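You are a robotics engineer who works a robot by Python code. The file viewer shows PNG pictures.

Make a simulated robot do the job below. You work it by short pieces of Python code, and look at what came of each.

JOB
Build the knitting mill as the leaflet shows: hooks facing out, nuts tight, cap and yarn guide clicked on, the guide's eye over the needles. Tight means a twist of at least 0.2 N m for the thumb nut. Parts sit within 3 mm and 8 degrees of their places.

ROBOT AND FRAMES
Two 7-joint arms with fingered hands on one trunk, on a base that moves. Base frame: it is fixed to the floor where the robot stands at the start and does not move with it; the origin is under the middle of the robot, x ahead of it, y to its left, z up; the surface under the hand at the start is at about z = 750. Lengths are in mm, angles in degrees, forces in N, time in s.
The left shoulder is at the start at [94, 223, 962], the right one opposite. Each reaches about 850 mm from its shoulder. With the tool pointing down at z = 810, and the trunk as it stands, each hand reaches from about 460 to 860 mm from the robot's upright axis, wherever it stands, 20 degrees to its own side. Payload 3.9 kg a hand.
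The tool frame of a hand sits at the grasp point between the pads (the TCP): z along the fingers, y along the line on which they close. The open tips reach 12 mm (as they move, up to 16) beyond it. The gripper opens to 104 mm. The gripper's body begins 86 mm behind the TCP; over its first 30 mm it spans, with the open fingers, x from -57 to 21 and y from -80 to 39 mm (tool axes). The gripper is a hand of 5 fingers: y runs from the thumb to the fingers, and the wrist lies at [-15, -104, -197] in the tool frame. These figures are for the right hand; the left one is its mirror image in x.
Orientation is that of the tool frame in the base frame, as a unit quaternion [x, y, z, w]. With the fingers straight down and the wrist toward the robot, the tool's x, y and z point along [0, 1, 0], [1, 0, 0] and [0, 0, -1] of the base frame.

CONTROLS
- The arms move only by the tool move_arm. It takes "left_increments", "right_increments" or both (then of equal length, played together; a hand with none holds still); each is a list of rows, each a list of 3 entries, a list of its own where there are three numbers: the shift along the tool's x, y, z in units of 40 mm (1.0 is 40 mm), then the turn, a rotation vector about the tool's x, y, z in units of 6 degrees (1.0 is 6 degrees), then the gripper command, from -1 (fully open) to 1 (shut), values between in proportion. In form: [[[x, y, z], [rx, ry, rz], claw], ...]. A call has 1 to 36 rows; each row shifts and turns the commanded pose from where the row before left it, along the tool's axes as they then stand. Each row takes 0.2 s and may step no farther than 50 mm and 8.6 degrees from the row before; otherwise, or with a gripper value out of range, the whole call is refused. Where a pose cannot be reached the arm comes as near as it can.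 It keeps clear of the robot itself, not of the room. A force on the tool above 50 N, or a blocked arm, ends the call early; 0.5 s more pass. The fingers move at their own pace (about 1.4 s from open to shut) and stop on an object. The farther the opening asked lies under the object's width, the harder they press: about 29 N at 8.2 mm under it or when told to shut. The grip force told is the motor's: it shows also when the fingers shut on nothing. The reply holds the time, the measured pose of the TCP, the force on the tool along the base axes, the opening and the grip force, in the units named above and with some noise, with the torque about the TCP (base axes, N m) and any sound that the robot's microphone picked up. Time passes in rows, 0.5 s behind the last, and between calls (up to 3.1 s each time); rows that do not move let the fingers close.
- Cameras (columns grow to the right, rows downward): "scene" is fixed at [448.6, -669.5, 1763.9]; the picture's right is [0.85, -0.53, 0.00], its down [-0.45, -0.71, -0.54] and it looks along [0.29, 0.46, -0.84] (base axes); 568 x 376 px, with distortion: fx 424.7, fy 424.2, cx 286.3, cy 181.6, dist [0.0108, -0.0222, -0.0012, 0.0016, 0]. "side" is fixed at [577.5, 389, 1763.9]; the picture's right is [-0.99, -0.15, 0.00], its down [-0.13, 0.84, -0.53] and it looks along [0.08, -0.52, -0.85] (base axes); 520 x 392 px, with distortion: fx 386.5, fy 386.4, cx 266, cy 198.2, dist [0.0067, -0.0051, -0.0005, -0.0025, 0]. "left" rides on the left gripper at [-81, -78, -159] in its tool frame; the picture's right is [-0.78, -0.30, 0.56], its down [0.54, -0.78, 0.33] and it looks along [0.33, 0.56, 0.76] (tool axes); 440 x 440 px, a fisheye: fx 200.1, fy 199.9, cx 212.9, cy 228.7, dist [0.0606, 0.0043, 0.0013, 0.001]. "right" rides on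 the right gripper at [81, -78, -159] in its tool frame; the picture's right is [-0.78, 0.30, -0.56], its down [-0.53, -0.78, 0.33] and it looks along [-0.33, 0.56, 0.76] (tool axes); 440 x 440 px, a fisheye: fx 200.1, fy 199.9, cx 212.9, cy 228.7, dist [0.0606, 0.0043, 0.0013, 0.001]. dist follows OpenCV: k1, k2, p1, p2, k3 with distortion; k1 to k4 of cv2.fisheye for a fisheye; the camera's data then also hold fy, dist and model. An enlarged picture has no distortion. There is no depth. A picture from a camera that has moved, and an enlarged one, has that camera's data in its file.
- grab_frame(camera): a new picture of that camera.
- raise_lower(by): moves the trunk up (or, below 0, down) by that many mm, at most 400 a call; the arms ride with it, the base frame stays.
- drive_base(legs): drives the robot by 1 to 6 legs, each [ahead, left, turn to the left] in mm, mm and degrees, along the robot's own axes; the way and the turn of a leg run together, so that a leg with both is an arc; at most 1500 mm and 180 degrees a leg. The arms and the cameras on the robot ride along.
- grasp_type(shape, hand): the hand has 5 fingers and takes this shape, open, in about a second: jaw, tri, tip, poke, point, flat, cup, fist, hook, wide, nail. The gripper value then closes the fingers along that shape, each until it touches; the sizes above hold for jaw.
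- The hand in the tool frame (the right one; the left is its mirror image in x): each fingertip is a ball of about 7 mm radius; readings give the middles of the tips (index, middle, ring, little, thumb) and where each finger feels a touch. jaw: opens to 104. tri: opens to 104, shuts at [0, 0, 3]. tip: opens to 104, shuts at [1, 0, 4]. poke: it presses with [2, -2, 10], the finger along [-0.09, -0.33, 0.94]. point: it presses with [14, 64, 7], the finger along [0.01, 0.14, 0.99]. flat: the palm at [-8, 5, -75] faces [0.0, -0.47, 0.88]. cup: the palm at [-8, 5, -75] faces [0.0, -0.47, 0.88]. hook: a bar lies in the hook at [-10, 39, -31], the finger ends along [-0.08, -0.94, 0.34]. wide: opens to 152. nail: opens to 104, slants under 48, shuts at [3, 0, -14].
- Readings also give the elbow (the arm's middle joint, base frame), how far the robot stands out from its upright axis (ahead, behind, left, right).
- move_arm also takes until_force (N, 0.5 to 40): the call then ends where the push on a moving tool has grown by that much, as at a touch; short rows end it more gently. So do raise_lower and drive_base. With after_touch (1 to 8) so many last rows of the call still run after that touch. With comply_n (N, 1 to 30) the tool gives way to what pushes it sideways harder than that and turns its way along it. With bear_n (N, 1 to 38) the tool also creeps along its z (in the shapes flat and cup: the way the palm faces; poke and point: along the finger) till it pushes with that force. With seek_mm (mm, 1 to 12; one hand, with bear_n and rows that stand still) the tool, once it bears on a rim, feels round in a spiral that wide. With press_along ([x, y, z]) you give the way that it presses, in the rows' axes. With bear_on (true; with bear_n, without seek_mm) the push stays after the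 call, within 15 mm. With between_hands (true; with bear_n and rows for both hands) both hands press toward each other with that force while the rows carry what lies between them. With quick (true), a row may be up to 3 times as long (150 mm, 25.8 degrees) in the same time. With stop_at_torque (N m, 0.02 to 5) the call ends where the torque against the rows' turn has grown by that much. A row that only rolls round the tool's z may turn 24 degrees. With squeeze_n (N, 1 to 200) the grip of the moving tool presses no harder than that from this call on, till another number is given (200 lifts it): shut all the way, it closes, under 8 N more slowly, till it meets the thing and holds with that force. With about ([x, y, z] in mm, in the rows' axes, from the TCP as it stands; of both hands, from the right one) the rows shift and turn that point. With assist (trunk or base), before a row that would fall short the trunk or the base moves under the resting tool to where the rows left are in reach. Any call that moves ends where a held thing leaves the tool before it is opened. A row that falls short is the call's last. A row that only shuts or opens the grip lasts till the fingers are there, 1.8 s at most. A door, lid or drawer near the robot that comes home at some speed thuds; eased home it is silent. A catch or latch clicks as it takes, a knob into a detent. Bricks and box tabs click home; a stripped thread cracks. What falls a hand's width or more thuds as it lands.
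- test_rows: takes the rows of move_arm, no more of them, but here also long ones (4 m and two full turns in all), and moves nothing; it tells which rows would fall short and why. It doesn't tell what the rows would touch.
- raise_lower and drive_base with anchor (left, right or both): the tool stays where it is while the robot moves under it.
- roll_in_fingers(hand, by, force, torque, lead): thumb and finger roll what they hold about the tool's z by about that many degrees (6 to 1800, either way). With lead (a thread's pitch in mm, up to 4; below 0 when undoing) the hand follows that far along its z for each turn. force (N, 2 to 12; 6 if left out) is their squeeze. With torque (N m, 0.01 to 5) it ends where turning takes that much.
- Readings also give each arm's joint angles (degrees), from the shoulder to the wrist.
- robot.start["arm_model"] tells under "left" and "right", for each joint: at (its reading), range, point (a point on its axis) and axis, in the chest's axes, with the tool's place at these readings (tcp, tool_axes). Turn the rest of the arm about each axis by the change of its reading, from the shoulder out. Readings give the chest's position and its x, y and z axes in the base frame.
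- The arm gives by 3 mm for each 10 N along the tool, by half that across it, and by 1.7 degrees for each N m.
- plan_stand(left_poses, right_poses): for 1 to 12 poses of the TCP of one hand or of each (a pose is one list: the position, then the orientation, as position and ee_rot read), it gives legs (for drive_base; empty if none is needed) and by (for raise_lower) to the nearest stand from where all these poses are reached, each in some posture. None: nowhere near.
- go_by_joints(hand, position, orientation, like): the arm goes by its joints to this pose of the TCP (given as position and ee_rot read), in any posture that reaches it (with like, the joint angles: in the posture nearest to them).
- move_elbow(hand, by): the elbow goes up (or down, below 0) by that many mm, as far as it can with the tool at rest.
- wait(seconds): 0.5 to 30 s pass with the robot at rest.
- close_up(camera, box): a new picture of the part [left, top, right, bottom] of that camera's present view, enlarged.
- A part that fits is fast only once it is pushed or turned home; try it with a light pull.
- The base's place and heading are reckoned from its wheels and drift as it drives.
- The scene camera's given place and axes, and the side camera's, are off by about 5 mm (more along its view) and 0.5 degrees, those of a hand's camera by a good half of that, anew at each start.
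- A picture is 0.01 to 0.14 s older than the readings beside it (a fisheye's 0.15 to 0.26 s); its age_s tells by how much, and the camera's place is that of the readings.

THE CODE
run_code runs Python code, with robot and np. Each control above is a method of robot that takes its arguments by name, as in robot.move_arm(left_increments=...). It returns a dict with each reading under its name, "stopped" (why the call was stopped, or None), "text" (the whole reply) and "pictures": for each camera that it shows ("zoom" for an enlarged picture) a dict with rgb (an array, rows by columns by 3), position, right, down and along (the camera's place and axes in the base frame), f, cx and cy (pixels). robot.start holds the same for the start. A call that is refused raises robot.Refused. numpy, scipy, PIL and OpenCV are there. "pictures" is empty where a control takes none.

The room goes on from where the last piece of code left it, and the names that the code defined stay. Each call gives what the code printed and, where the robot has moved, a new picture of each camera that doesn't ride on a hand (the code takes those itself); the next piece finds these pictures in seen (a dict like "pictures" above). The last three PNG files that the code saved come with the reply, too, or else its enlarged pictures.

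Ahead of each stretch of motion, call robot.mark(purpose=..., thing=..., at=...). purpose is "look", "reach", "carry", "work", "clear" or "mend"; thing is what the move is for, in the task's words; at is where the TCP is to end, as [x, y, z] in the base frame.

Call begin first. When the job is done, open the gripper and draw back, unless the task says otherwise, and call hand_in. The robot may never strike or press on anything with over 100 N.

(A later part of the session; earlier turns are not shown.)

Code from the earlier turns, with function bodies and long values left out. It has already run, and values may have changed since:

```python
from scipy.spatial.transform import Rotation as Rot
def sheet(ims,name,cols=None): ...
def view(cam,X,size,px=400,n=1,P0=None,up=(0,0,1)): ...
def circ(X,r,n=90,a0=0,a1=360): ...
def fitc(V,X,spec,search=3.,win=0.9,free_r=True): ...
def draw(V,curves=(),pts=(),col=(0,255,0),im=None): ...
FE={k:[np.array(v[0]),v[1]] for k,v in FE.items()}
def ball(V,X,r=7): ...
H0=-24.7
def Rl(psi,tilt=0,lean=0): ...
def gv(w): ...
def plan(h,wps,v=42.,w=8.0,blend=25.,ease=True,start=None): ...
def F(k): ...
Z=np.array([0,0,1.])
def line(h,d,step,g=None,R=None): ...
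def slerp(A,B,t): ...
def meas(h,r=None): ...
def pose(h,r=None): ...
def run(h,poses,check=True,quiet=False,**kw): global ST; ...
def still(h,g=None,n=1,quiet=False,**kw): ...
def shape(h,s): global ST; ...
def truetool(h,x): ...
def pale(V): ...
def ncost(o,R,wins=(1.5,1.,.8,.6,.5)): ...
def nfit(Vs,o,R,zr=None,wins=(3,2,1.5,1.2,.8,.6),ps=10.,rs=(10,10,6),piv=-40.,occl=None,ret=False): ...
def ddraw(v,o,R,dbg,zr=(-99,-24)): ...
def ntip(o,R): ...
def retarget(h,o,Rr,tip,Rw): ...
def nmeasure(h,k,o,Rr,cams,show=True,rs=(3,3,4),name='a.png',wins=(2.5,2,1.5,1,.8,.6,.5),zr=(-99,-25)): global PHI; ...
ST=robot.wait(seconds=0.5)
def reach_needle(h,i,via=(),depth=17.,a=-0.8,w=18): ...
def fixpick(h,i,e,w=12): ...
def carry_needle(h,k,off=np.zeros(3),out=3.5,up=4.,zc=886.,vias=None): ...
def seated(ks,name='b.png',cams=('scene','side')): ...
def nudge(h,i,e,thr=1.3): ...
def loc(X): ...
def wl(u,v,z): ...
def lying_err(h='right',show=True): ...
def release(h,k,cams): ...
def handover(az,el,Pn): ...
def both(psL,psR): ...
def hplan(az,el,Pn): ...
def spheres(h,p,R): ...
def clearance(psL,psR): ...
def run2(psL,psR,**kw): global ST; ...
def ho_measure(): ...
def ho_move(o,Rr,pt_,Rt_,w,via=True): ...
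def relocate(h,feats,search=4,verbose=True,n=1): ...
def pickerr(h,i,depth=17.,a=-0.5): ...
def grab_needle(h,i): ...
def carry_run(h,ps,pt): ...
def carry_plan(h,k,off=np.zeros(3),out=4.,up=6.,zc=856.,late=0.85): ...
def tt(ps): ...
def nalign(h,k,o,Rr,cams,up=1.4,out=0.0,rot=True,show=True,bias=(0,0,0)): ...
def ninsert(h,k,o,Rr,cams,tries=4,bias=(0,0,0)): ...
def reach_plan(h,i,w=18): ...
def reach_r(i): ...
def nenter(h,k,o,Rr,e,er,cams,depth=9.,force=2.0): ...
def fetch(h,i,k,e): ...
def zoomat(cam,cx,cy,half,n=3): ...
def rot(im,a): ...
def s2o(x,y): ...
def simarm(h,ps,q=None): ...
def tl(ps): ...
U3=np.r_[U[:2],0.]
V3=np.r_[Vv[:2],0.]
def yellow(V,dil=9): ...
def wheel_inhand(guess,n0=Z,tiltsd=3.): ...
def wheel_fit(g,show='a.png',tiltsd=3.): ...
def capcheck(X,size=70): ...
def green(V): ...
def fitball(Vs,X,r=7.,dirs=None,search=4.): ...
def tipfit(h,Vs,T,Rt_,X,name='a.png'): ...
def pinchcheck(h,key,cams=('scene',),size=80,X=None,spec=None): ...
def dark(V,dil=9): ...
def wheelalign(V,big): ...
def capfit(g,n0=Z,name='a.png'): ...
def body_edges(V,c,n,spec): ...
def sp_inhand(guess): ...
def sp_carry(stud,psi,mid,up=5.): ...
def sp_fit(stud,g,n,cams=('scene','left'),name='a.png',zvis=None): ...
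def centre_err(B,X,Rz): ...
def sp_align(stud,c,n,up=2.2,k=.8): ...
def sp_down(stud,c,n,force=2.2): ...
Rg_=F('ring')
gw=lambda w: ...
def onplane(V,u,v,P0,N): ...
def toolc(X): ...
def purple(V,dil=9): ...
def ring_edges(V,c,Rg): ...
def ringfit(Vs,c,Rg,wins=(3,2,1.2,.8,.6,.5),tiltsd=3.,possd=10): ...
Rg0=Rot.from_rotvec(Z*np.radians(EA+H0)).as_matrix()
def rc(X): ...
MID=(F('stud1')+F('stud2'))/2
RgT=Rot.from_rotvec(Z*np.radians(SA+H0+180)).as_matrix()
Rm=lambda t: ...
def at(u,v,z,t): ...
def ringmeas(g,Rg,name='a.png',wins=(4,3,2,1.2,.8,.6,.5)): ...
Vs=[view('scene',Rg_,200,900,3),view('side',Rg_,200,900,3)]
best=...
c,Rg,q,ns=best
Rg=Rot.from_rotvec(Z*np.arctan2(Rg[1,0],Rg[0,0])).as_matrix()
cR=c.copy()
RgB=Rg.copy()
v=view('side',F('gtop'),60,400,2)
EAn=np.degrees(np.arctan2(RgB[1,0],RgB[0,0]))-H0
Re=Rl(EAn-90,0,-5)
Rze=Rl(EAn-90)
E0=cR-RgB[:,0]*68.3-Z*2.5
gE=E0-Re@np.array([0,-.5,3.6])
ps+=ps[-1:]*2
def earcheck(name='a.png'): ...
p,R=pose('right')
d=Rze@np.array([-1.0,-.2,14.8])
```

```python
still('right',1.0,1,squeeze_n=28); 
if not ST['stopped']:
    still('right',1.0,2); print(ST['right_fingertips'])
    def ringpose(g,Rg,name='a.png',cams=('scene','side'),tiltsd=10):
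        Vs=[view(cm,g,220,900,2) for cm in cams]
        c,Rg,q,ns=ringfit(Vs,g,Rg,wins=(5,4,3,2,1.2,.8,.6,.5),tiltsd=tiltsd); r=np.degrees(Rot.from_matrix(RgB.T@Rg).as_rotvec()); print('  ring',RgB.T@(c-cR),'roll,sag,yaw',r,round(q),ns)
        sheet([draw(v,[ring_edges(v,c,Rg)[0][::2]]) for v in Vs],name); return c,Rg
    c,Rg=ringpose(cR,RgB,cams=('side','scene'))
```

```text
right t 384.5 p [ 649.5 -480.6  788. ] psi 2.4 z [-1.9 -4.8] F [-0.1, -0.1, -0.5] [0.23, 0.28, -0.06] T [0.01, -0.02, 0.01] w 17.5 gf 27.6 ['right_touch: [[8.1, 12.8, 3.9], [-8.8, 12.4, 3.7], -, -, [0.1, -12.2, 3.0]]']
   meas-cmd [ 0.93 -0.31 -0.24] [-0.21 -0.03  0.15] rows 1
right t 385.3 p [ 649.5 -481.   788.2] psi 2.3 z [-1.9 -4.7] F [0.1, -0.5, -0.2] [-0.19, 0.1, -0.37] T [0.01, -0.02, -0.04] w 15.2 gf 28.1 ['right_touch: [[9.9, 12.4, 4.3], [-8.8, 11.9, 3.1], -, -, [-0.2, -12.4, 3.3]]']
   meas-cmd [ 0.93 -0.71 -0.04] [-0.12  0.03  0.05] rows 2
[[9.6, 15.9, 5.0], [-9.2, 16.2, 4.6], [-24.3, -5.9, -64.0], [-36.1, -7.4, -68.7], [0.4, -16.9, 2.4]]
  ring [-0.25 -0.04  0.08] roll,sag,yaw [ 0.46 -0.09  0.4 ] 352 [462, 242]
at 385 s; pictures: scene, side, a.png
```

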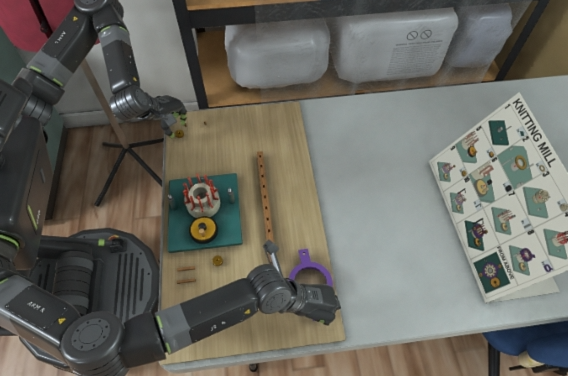

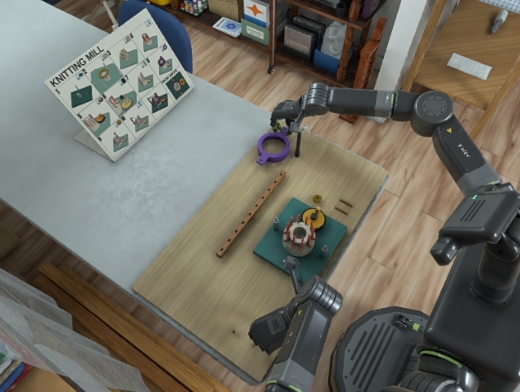

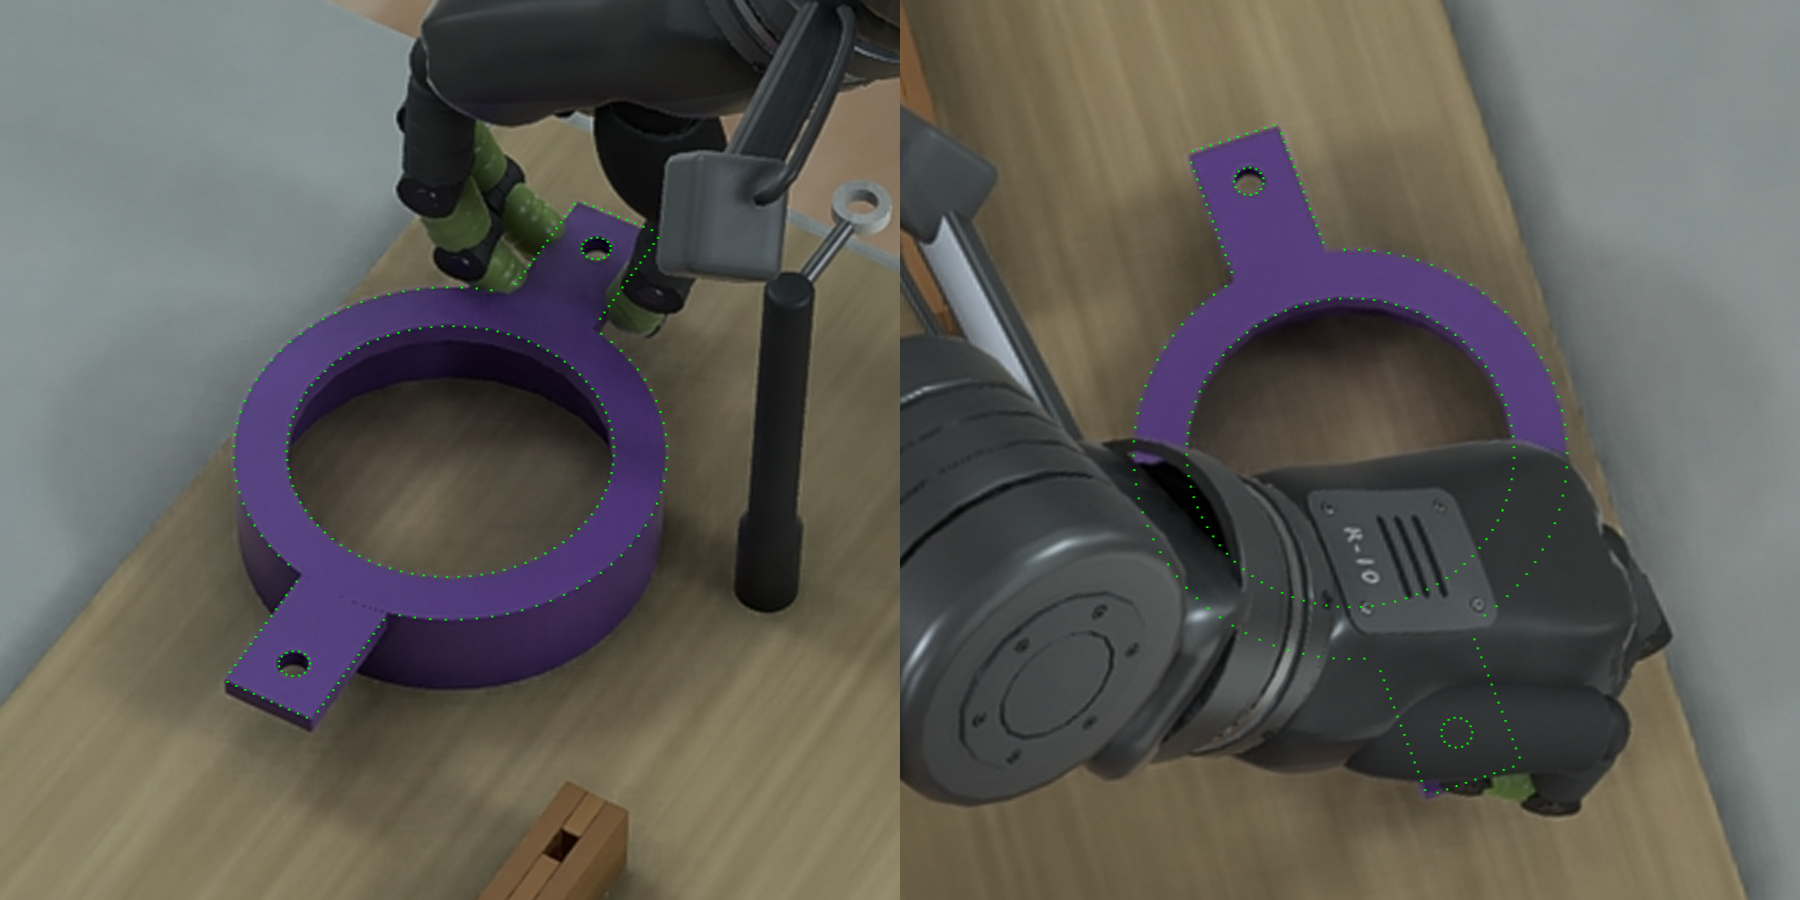

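```python
p,R=pose('right'); p0_,R0_=p.copy(),R.copy(); cG,RgG=c.copy(),Rg.copy(); R1=Rl(EAn-90,0,-2)
robot.mark(purpose='carry',thing='cam ring',at=(F('stud1')-Z*11-U3*7).tolist())
run('right',line('right',[0,0,15],4,R=R1)+[(p+Z*15,R1,1.)]*2); print(ST['right_fingertips'])
dR=R1@R.T; c,Rg=ringpose(p+Z*15+dR@(cG-p)-Z*3,RgG,cams=('side','scene'))
```

```text
right t 386.6 p [ 651.6 -480.9  802.2] psi 2.4 z [-0.6 -2. ] F [0.4, -1.3, -0.2] [-0.31, -0.07, -0.75] T [-0.06, 0.03, 0.02] w 15.2 gf 27.9 ['right_touch: [[10.1, 11.6, 3.4], [-8.3, 12.6, 4.0], -, -, [0.5, -11.7, 3.1]]']
   meas-cmd [ 3.03 -0.61 -1.04] [-0.19 -0.19  0.15] rows 6
[[9.6, 15.9, 5.0], [-9.2, 16.2, 4.6], [-24.3, -5.0, -65.2], [-36.5, -5.9, -70.0], [0.4, -16.9, 2.4]]
  ring [ 0.05 -0.89 12.54] roll,sag,yaw [0.81 1.81 0.3 ] 337 [451, 258]
at 387 s; pictures: scene, side, a.png
```

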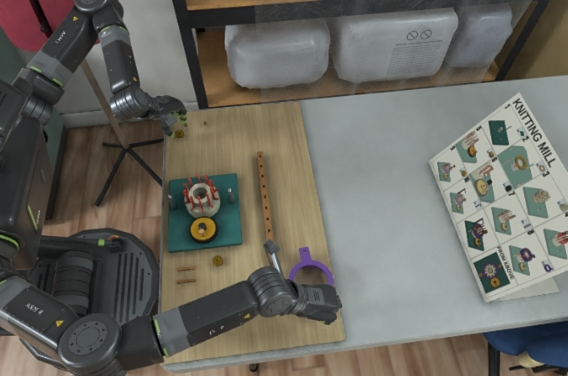

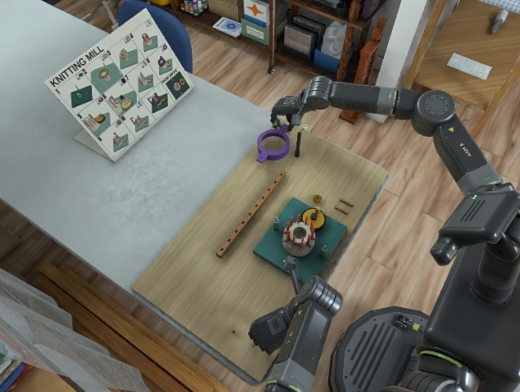

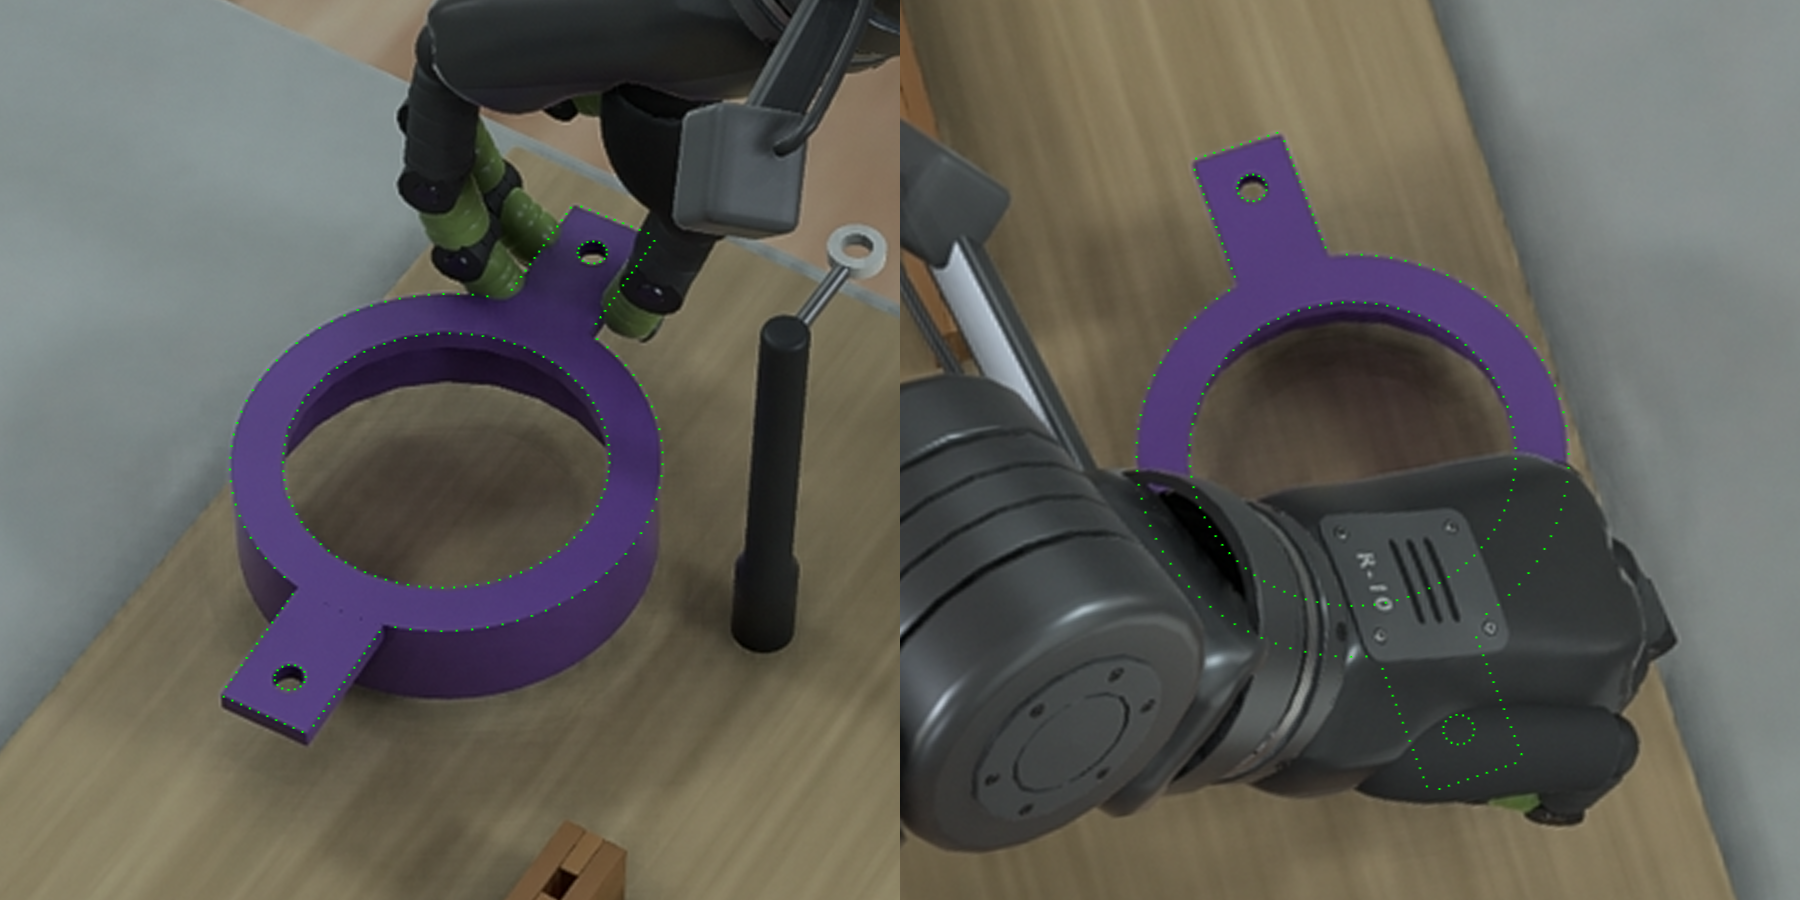

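```python
c,Rg=ringpose(c,Rg,cams=('side','scene'),name='b.png')
p,R=pose('right'); ct=R.T@(c-p)+R.T@np.array([-1.,0,0]); Rin=R.T@Rg
RT=RgT@Rin.T; print('target tool: psi',np.degrees(np.arctan2(RT[1,1],RT[0,1]))-H0,'tilt',np.degrees(RT[:2,2]))
ya=np.degrees(Rot.from_matrix(RT@R.T).as_rotvec()[2])
Rlev=Rot.from_rotvec(-Z*np.radians(ya)).as_matrix()@RT
Rm=lambda t:Rot.from_rotvec(Z*np.radians(ya*t)).as_matrix()@Rlev
lc=loc(c); lm=loc(MID)
wp=[at(lc[0]+2,lc[1],850,0),at(lc[0]-2,lc[1]+12,905,.03),at(660,-125,922,.42),at(lm[0]+8,lm[1]-8,922,.96),at(lm[0],lm[1],914,1),at(lm[0],lm[1],892,1)]
ps=plan('right',wp,v=26,w=6.5,blend=26); ps+=ps[-1:]*2
print([tuple(loc(q_[0]+q_[1]@ct).round().tolist()) for q_ in ps]); print([tuple(loc(q_[0]).round().tolist()) for q_ in ps]); print(clearance([(*pose('left'),0)]*len(ps),ps).min(),tt(ps+[(ps[-1][0]-Z*30,ps[-1][1],0),(ps[-1][0]-Z*60,ps[-1][1],0)]))
```

```text
ring [ 0.09 -0.95 12.64] roll,sag,yaw [0.85 1.84 0.35] 337 [457, 251]
target tool: psi 89.54360463309273 tilt [0.5 0.7]
[(756.0, -251.0, 814.0), (758.0, -250.0, 841.0), (757.0, -247.0, 866.0), (756.0, -242.0, 890.0), (747.0, -229.0, 906.0), (730.0, -207.0, 909.0), (712.0, -186.0, 912.0), (694.0, -165.0, 916.0), (677.0, -145.0, 919.0), (661.0, -127.0, 921.0), (642.0, -110.0, 922.0), (622.0, -94.0, 922.0), (603.0, -79.0, 922.0), (584.0, -64.0, 922.0), (566.0, -50.0, 922.0), (549.0, -35.0, 922.0), (533.0, -22.0, 922.0), (518.0, -8.0, 920.0), (510.0, 0.0, 905.0), (510.0, 0.0, 892.0), (510.0, 0.0, 892.0), (510.0, 0.0, 892.0)]
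[(759.0, -319.0, 816.0), (761.0, -319.0, 842.0), (761.0, -315.0, 867.0), (761.0, -310.0, 890.0), (756.0, -297.0, 907.0), (746.0, -274.0, 910.0), (735.0, -250.0, 913.0), (725.0, -227.0, 916.0), (714.0, -203.0, 919.0), (704.0, -181.0, 922.0), (690.0, -159.0, 922.0), (675.0, -138.0, 922.0), (660.0, -117.0, 922.0), (645.0, -96.0, 922.0), (630.0, -75.0, 922.0), (615.0, -53.0, 922.0), (601.0, -33.0, 922.0), (587.0, -13.0, 921.0), (579.0, -0.0, 905.0), (578.0, -0.0, 892.0), (578.0, -0.0, 892.0), (578.0, -0.0, 892.0)]
118.0 every row is in reach
at 387 s; pictures: scene, side, b.png
```

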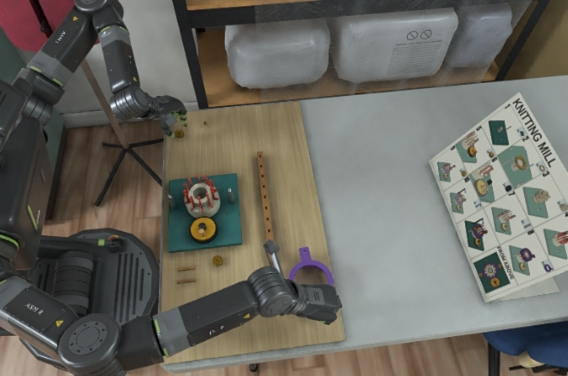

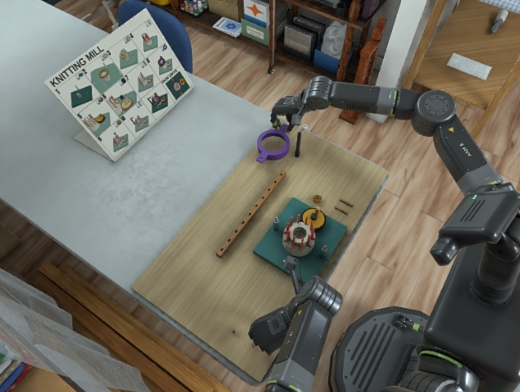

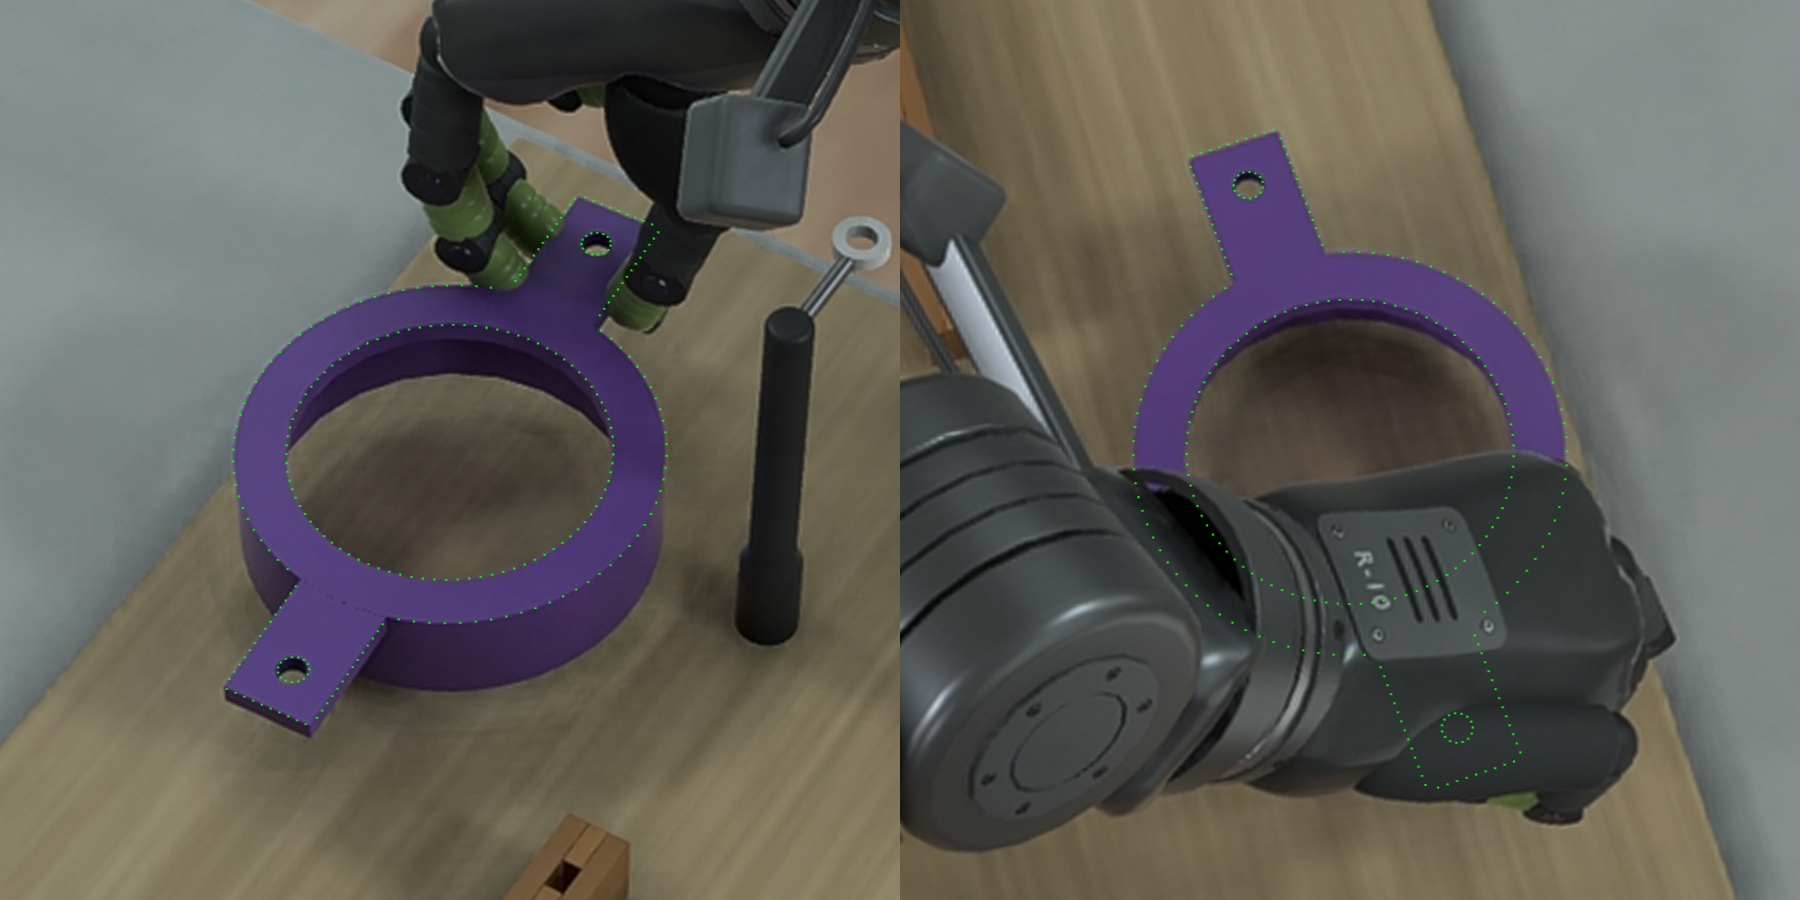

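```python
wp=[at(lc[0]+2,lc[1],850,0),at(lc[0]-2,lc[1]+12,908,.03),at(660,-125,926,.42),at(lm[0]+10,lm[1]-10,926,.95),at(lm[0],lm[1],913,1)]
ps=plan('right',wp,v=26,w=6.5,blend=26); ps+=ps[-1:]*2
run('right',ps); print(ST['right_fingertips'])
pm,Rm_=meas('right'); g=pm+Rm_@ct; Rg=Rm_@Rin
c,Rg=ringmeas(g,Rg)
```

```text
right t 391.7 p [ 619.5 -113.   914. ] psi 89.4 z [0.5 0.6] F [0.1, 0.2, -1.0] [0.21, 0.0, -1.38] T [-0.02, -0.04, 0.02] w 15.5 gf 27.8 ['right_touch: [[6.8, 12.7, 4.2], [-9.8, 11.8, 4.2], -, -, [-0.6, -12.1, 3.1]]']
   meas-cmd [1.27 1.92 0.56] [-0.1   0.01 -0.14] rows 22
[[7.3, 15.4, 4.1], [-10.0, 15.4, 4.0], [-24.9, -3.7, -66.1], [-36.5, -5.9, -70.0], [-1.0, -17.6, 3.0]]
  fixed centre [ 4.06  4.91 64.94] z 910.3 rot(u,v,z) [ 0.6  -1.47 -1.9 ] h1 [ 4.11  2.44 61.87] h2 [ 4.26  7.47 58.  ] 294 [152, 368]
  right centre [ 3.38  5.85 61.41] z 906.7 rot(u,v,z) [ 1.89 -0.42 -1.7 ] h1 [ 3.37  3.76 56.93] h2 [ 3.46  8.28 55.88] 97 [242]
at 392 s; pictures: scene, side, a.png
```

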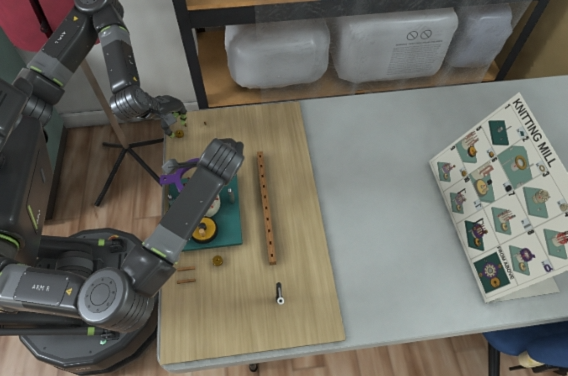

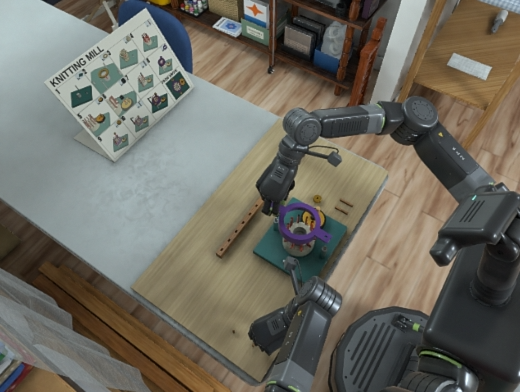

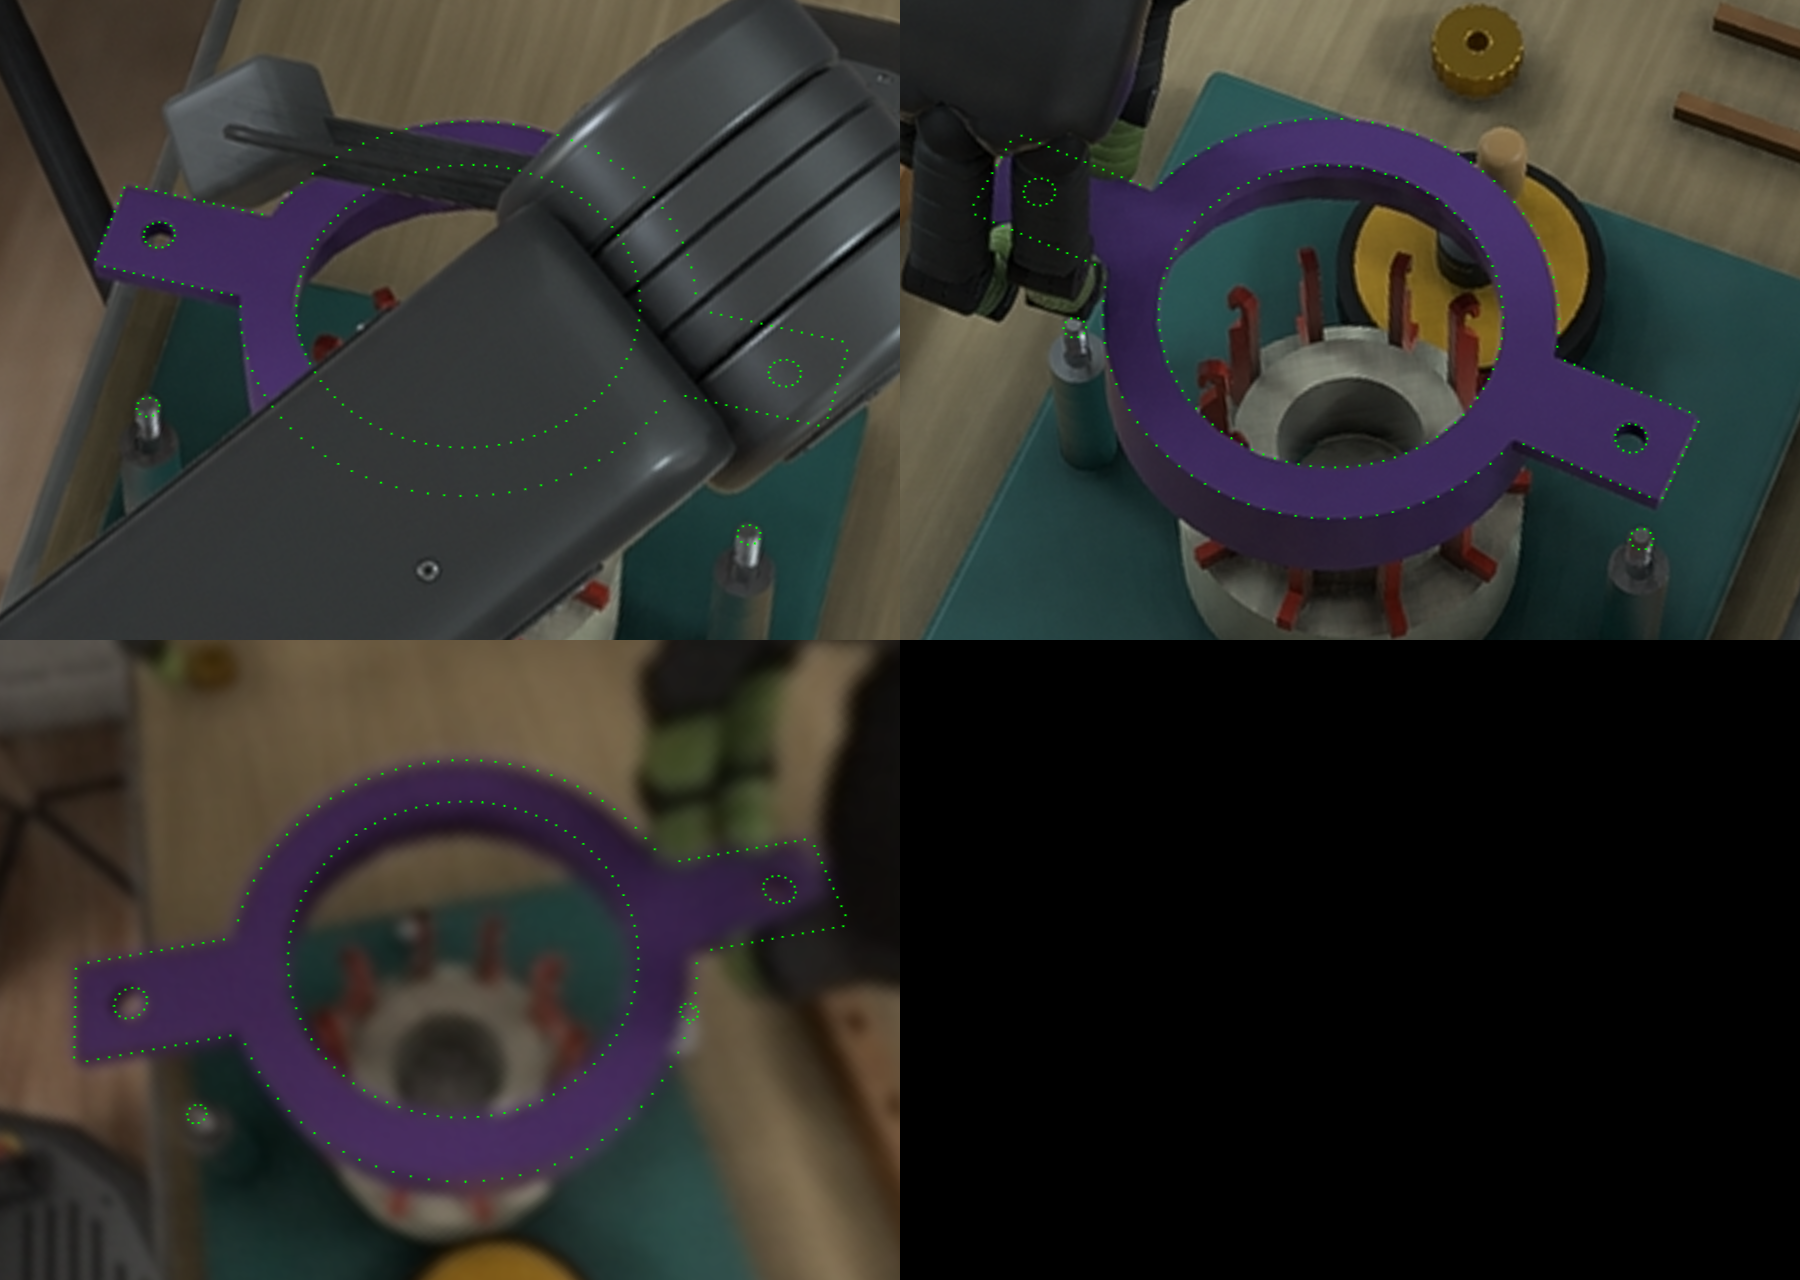

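```python
c,Rg=ringmeas(c,Rg,name='b.png',wins=(2,1.2,.8,.6,.5))
def ring_to(c,Rg,ztop,droop=0.,kt=1.):
    p,R=pose('right'); Rw=Rot.from_rotvec(V3*np.radians(-droop)).as_matrix()@RgT
    rv=Rot.from_matrix(Rw@Rg.T).as_rotvec(); rv[:2]*=kt; dR=Rot.from_rotvec(rv).as_matrix(); cn=np.r_[MID[:2],ztop]
    return cn+dR@(p-c),dR@R,cn,dR@Rg
p,R=pose('right'); pn,Rn_,cn,Rgn=ring_to(c,Rg,886.,droop=-0.3); d=pn-p; print(loc(pn)-loc(p))
ps=[(p+d*[.6,.6,.15],slerp(R,Rn_,.6),1.),(p+d*[1,1,.45],Rn_,1.),(p+d*[1,1,.8],Rn_,1.)]+[(pn,Rn_,1.)]*3
robot.mark(purpose='carry',thing='cam ring',at=(pn-Z*53).tolist())
run('right',ps); print(ST['right_fingertips'])
c,Rg=ringmeas(cn,Rgn,wins=(3,2,1.2,.8,.6,.5))
```

```text
fixed centre [ 4.06  4.85 65.05] z 910.4 rot(u,v,z) [ 0.62 -1.54 -1.88] h1 [ 4.11  2.41 62.08] h2 [ 4.27  7.39 58.03] 290 [153, 379]
  right centre [ 3.16  6.2  61.29] z 906.6 rot(u,v,z) [ 1.54 -0.62 -1.57] h1 [ 3.17  4.26 57.09] h2 [ 3.26  8.41 55.49] 90 [223]
[ -3.86  -2.7  -26.41]
right t 393.0 p [ 616.  -115.   887.3] psi 91.0 z [-1.4  0.8] F [-0.5, -0.6, -1.4] [-0.31, -0.2, -0.78] T [-0.04, -0.05, 0.03] w 15.5 gf 27.7 ['right_touch: [[7.1, 12.8, 4.2], [-9.5, 12.3, 4.4], -, -, [-0.6, -11.5, 3.2]]']
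   meas-cmd [2.4  0.76 0.28] [-0.15 -0.09 -0.36] rows 6
[[7.3, 15.4, 4.1], [-10.0, 15.4, 4.0], [-24.9, -3.7, -66.1], [-36.5, -5.9, -70.0], [-1.0, -17.6, 3.0]]
  fixed centre [ 1.66 -0.62 41.83] z 887.1 rot(u,v,z) [-0.11  0.34 -0.12] h1 [ 1.62 -0.79 36.39] h2 [ 1.64 -0.46 37.26] 293 [166, 395]
  right centre [ 1.31  0.37 37.46] z 882.8 rot(u,v,z) [0.15 1.02 0.35] h1 [ 1.2   0.85 31.12] h2 [ 1.24 -0.08 33.81] 83 [215]
at 393 s; pictures: scene, side, b.png, a.png
```

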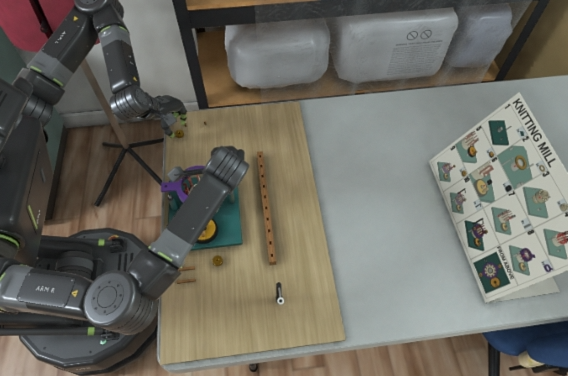

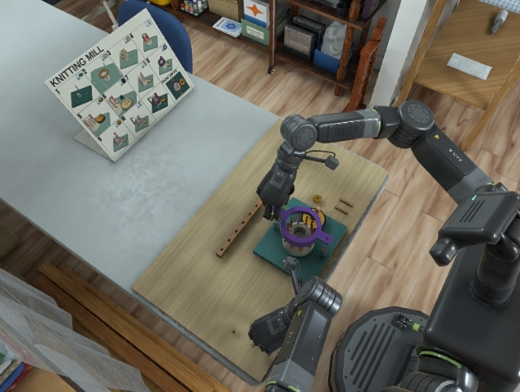

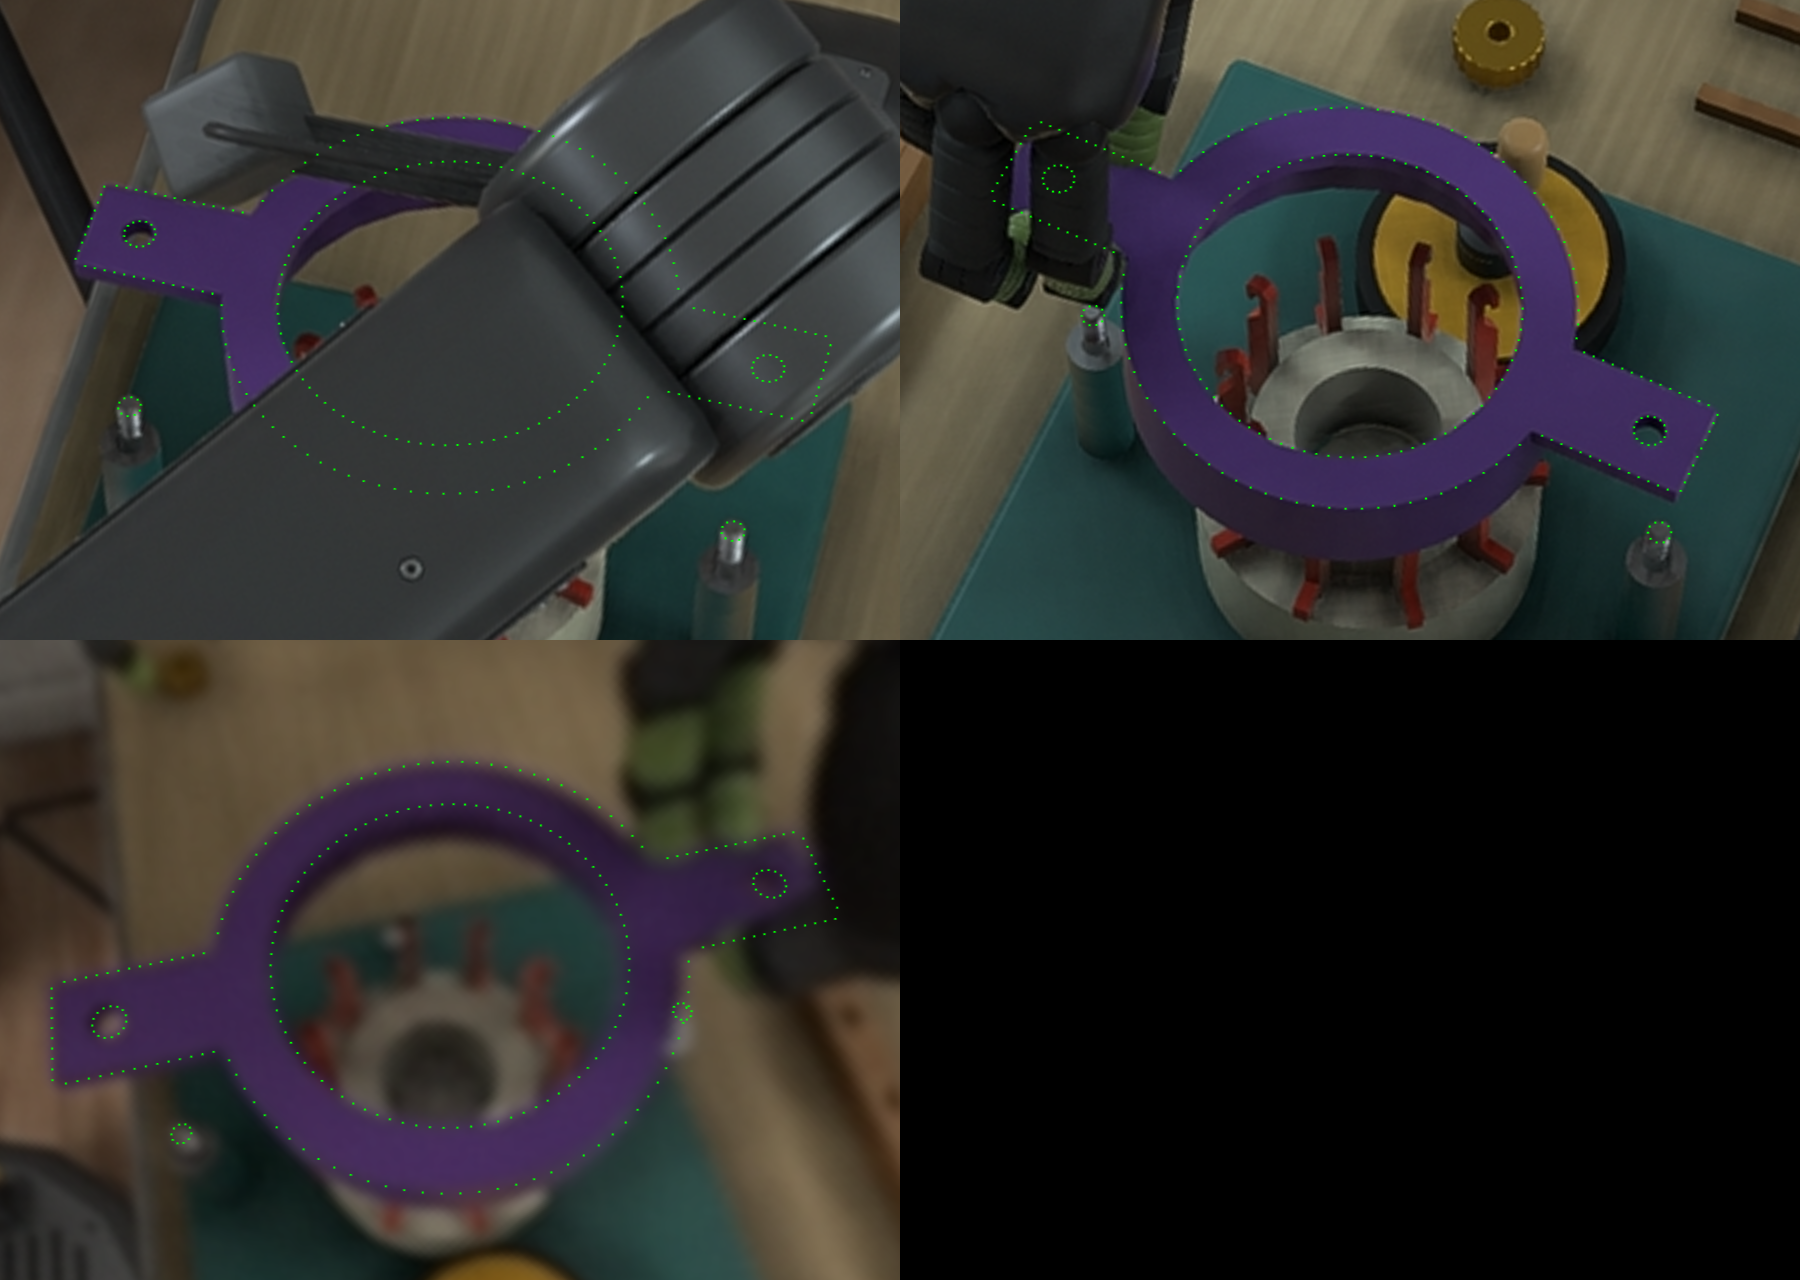

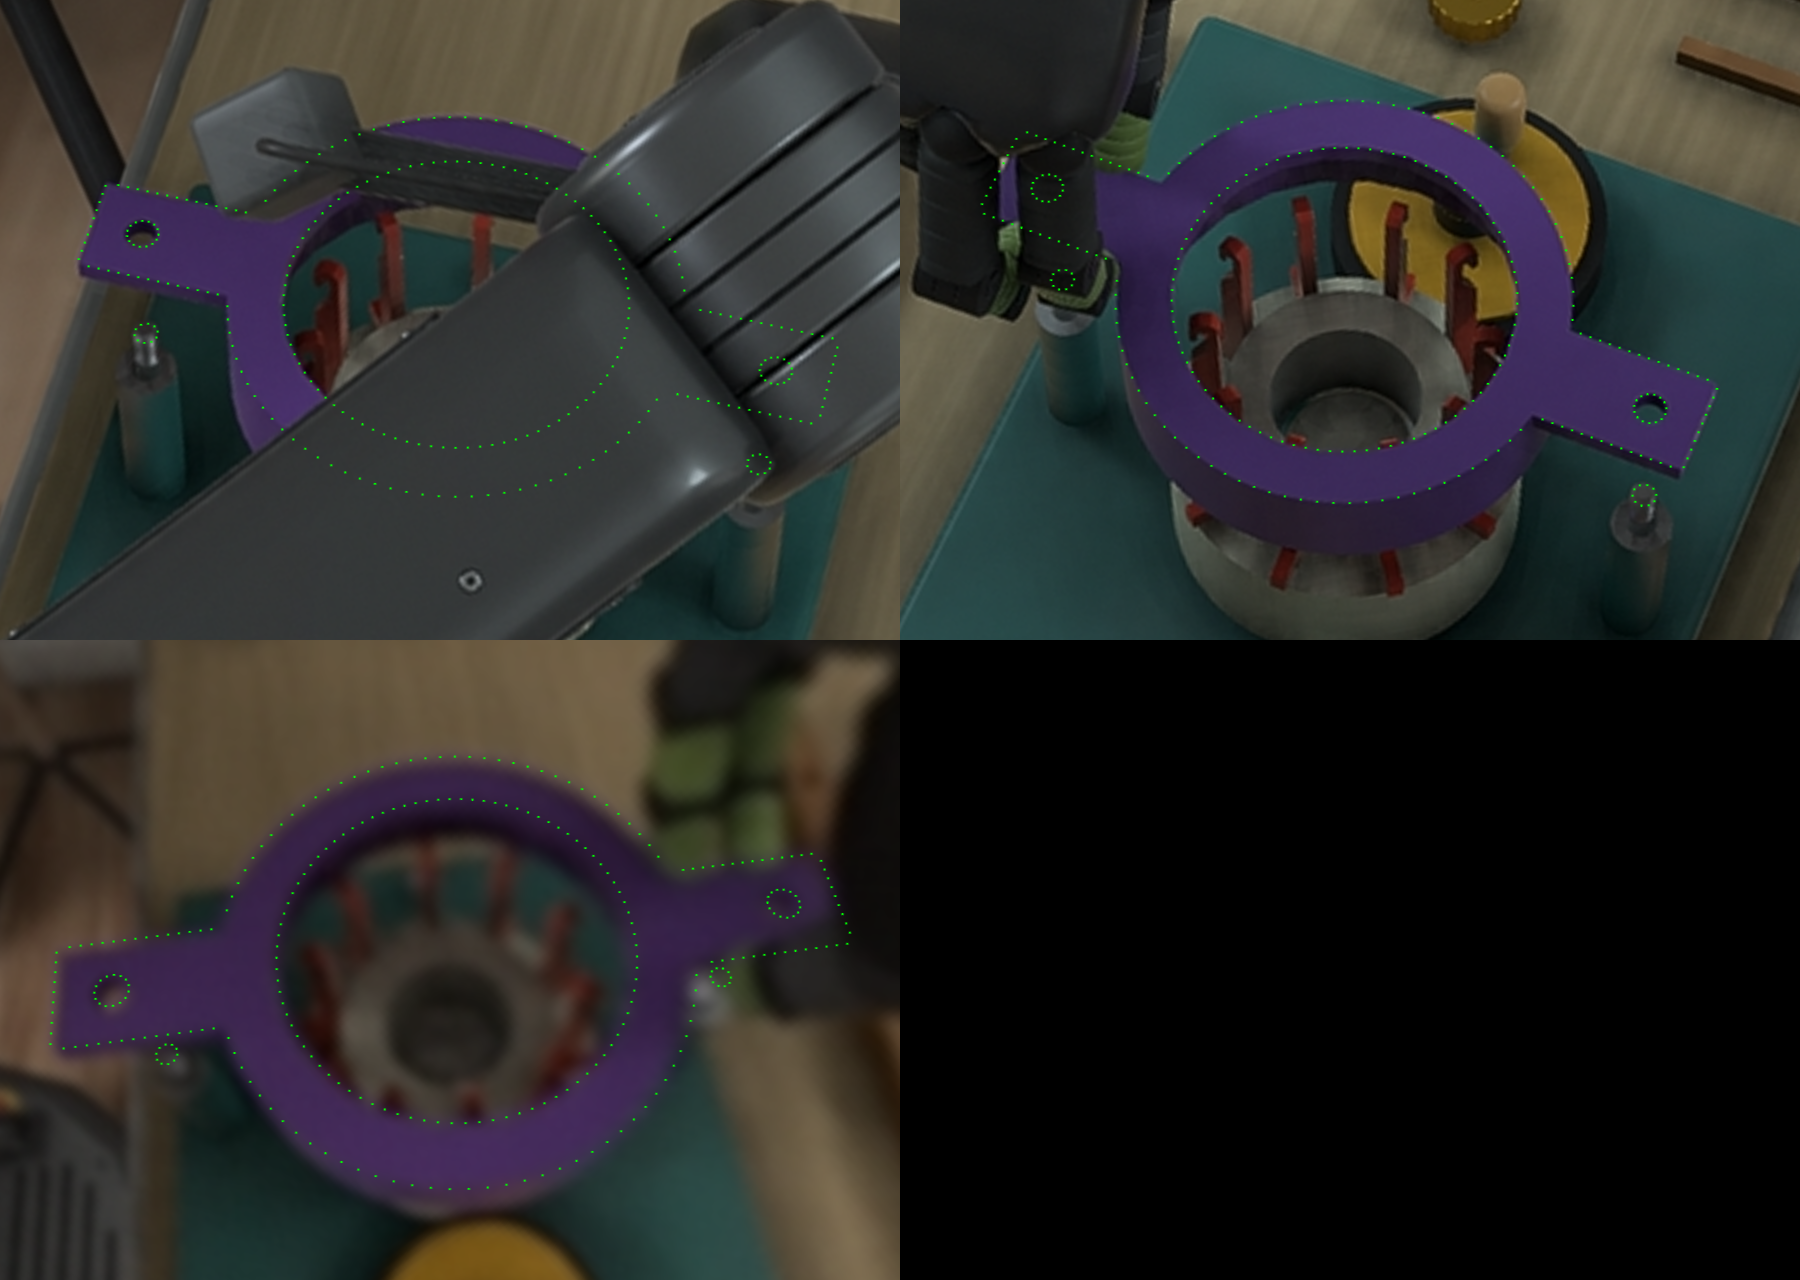

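```python
def ringmeas(g,Rg,name='a.png',wins=(2.5,2,1.2,.8,.6,.5)):
    Vs=[view('scene',g-Z*8,210,900,4),view('side',g-Z*8,210,900,4)]
    c,Rg,q,ns=ringfit(Vs,g,Rg,wins=wins); h1=c-Rg[:,0]*75.65-Rg[:,2]*5; h2=c+Rg[:,0]*75.65-Rg[:,2]*5
    print('  centre',loc(c)-loc(MID),'z %.1f'%c[2],'rot(u,v,z)',np.degrees([Rot.from_matrix(Rg@RgT.T).as_rotvec()@a for a in(U3,V3,Z)]),'h1',loc(h1)-loc(F('stud1')),'h2',loc(h2)-loc(F('stud2')),round(q),ns)
    st=[circ(F(k)-Z,2.8,10) for k in('stud1','stud2')]
    sheet([draw(v,[ring_edges(v,c,Rg)[0][::2]]+st)[150:750] for v in Vs],name,2); return c,Rg
p,R=pose('right'); pn,Rn_,cn,Rgn=ring_to(c,Rg,853.6,droop=0.0,kt=.5); d=pn-p; print(loc(pn)-loc(p))
ps=[(p+d*[1,1,.06],Rn_,1.)]+[(p+d*[1,1,t],Rn_,1.) for t in(.17,.3,.45,.6,.75,.9,1,1)]
run('right',ps,until_force=2.5); print(ST['right_fingertips'])
c,Rg=ringmeas(cn+pose('right')[0]-pn,Rgn)
```

```text
[ -1.66   0.75 -33.36]
right t 394.6 p [ 614.1 -114.2  875.1] psi 91.6 z [-1.4  0.7] F [1.3, -0.4, 0.7]  T [0.06, -0.02, 0.02] w 14.8 gf 27.9 ['right_touch: [[7.0, 11.3, 2.8], [-7.7, 13.0, 5.9], -, -, [-2.8, -11.5, 3.2]]', 'stopped in row 5 (right hand): FORCE; ']
   meas-cmd [1.69 0.19 0.  ] [-0.12  0.08  0.1 ] rows 9
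[[8.0, 15.2, 2.2], [-7.3, 16.5, 5.1], [-24.9, -3.7, -66.1], [-36.5, -5.9, -70.0], [-2.9, -16.4, 3.4]]
  centre [-2.2  -0.31 29.56] z 874.9 rot(u,v,z) [0.67 0.95 0.11] h1 [-2.3  -0.1  23.32] h2 [-2.27 -0.4  25.8 ] 78 [96, 83]
at 395 s; pictures: scene, side, a.png
```

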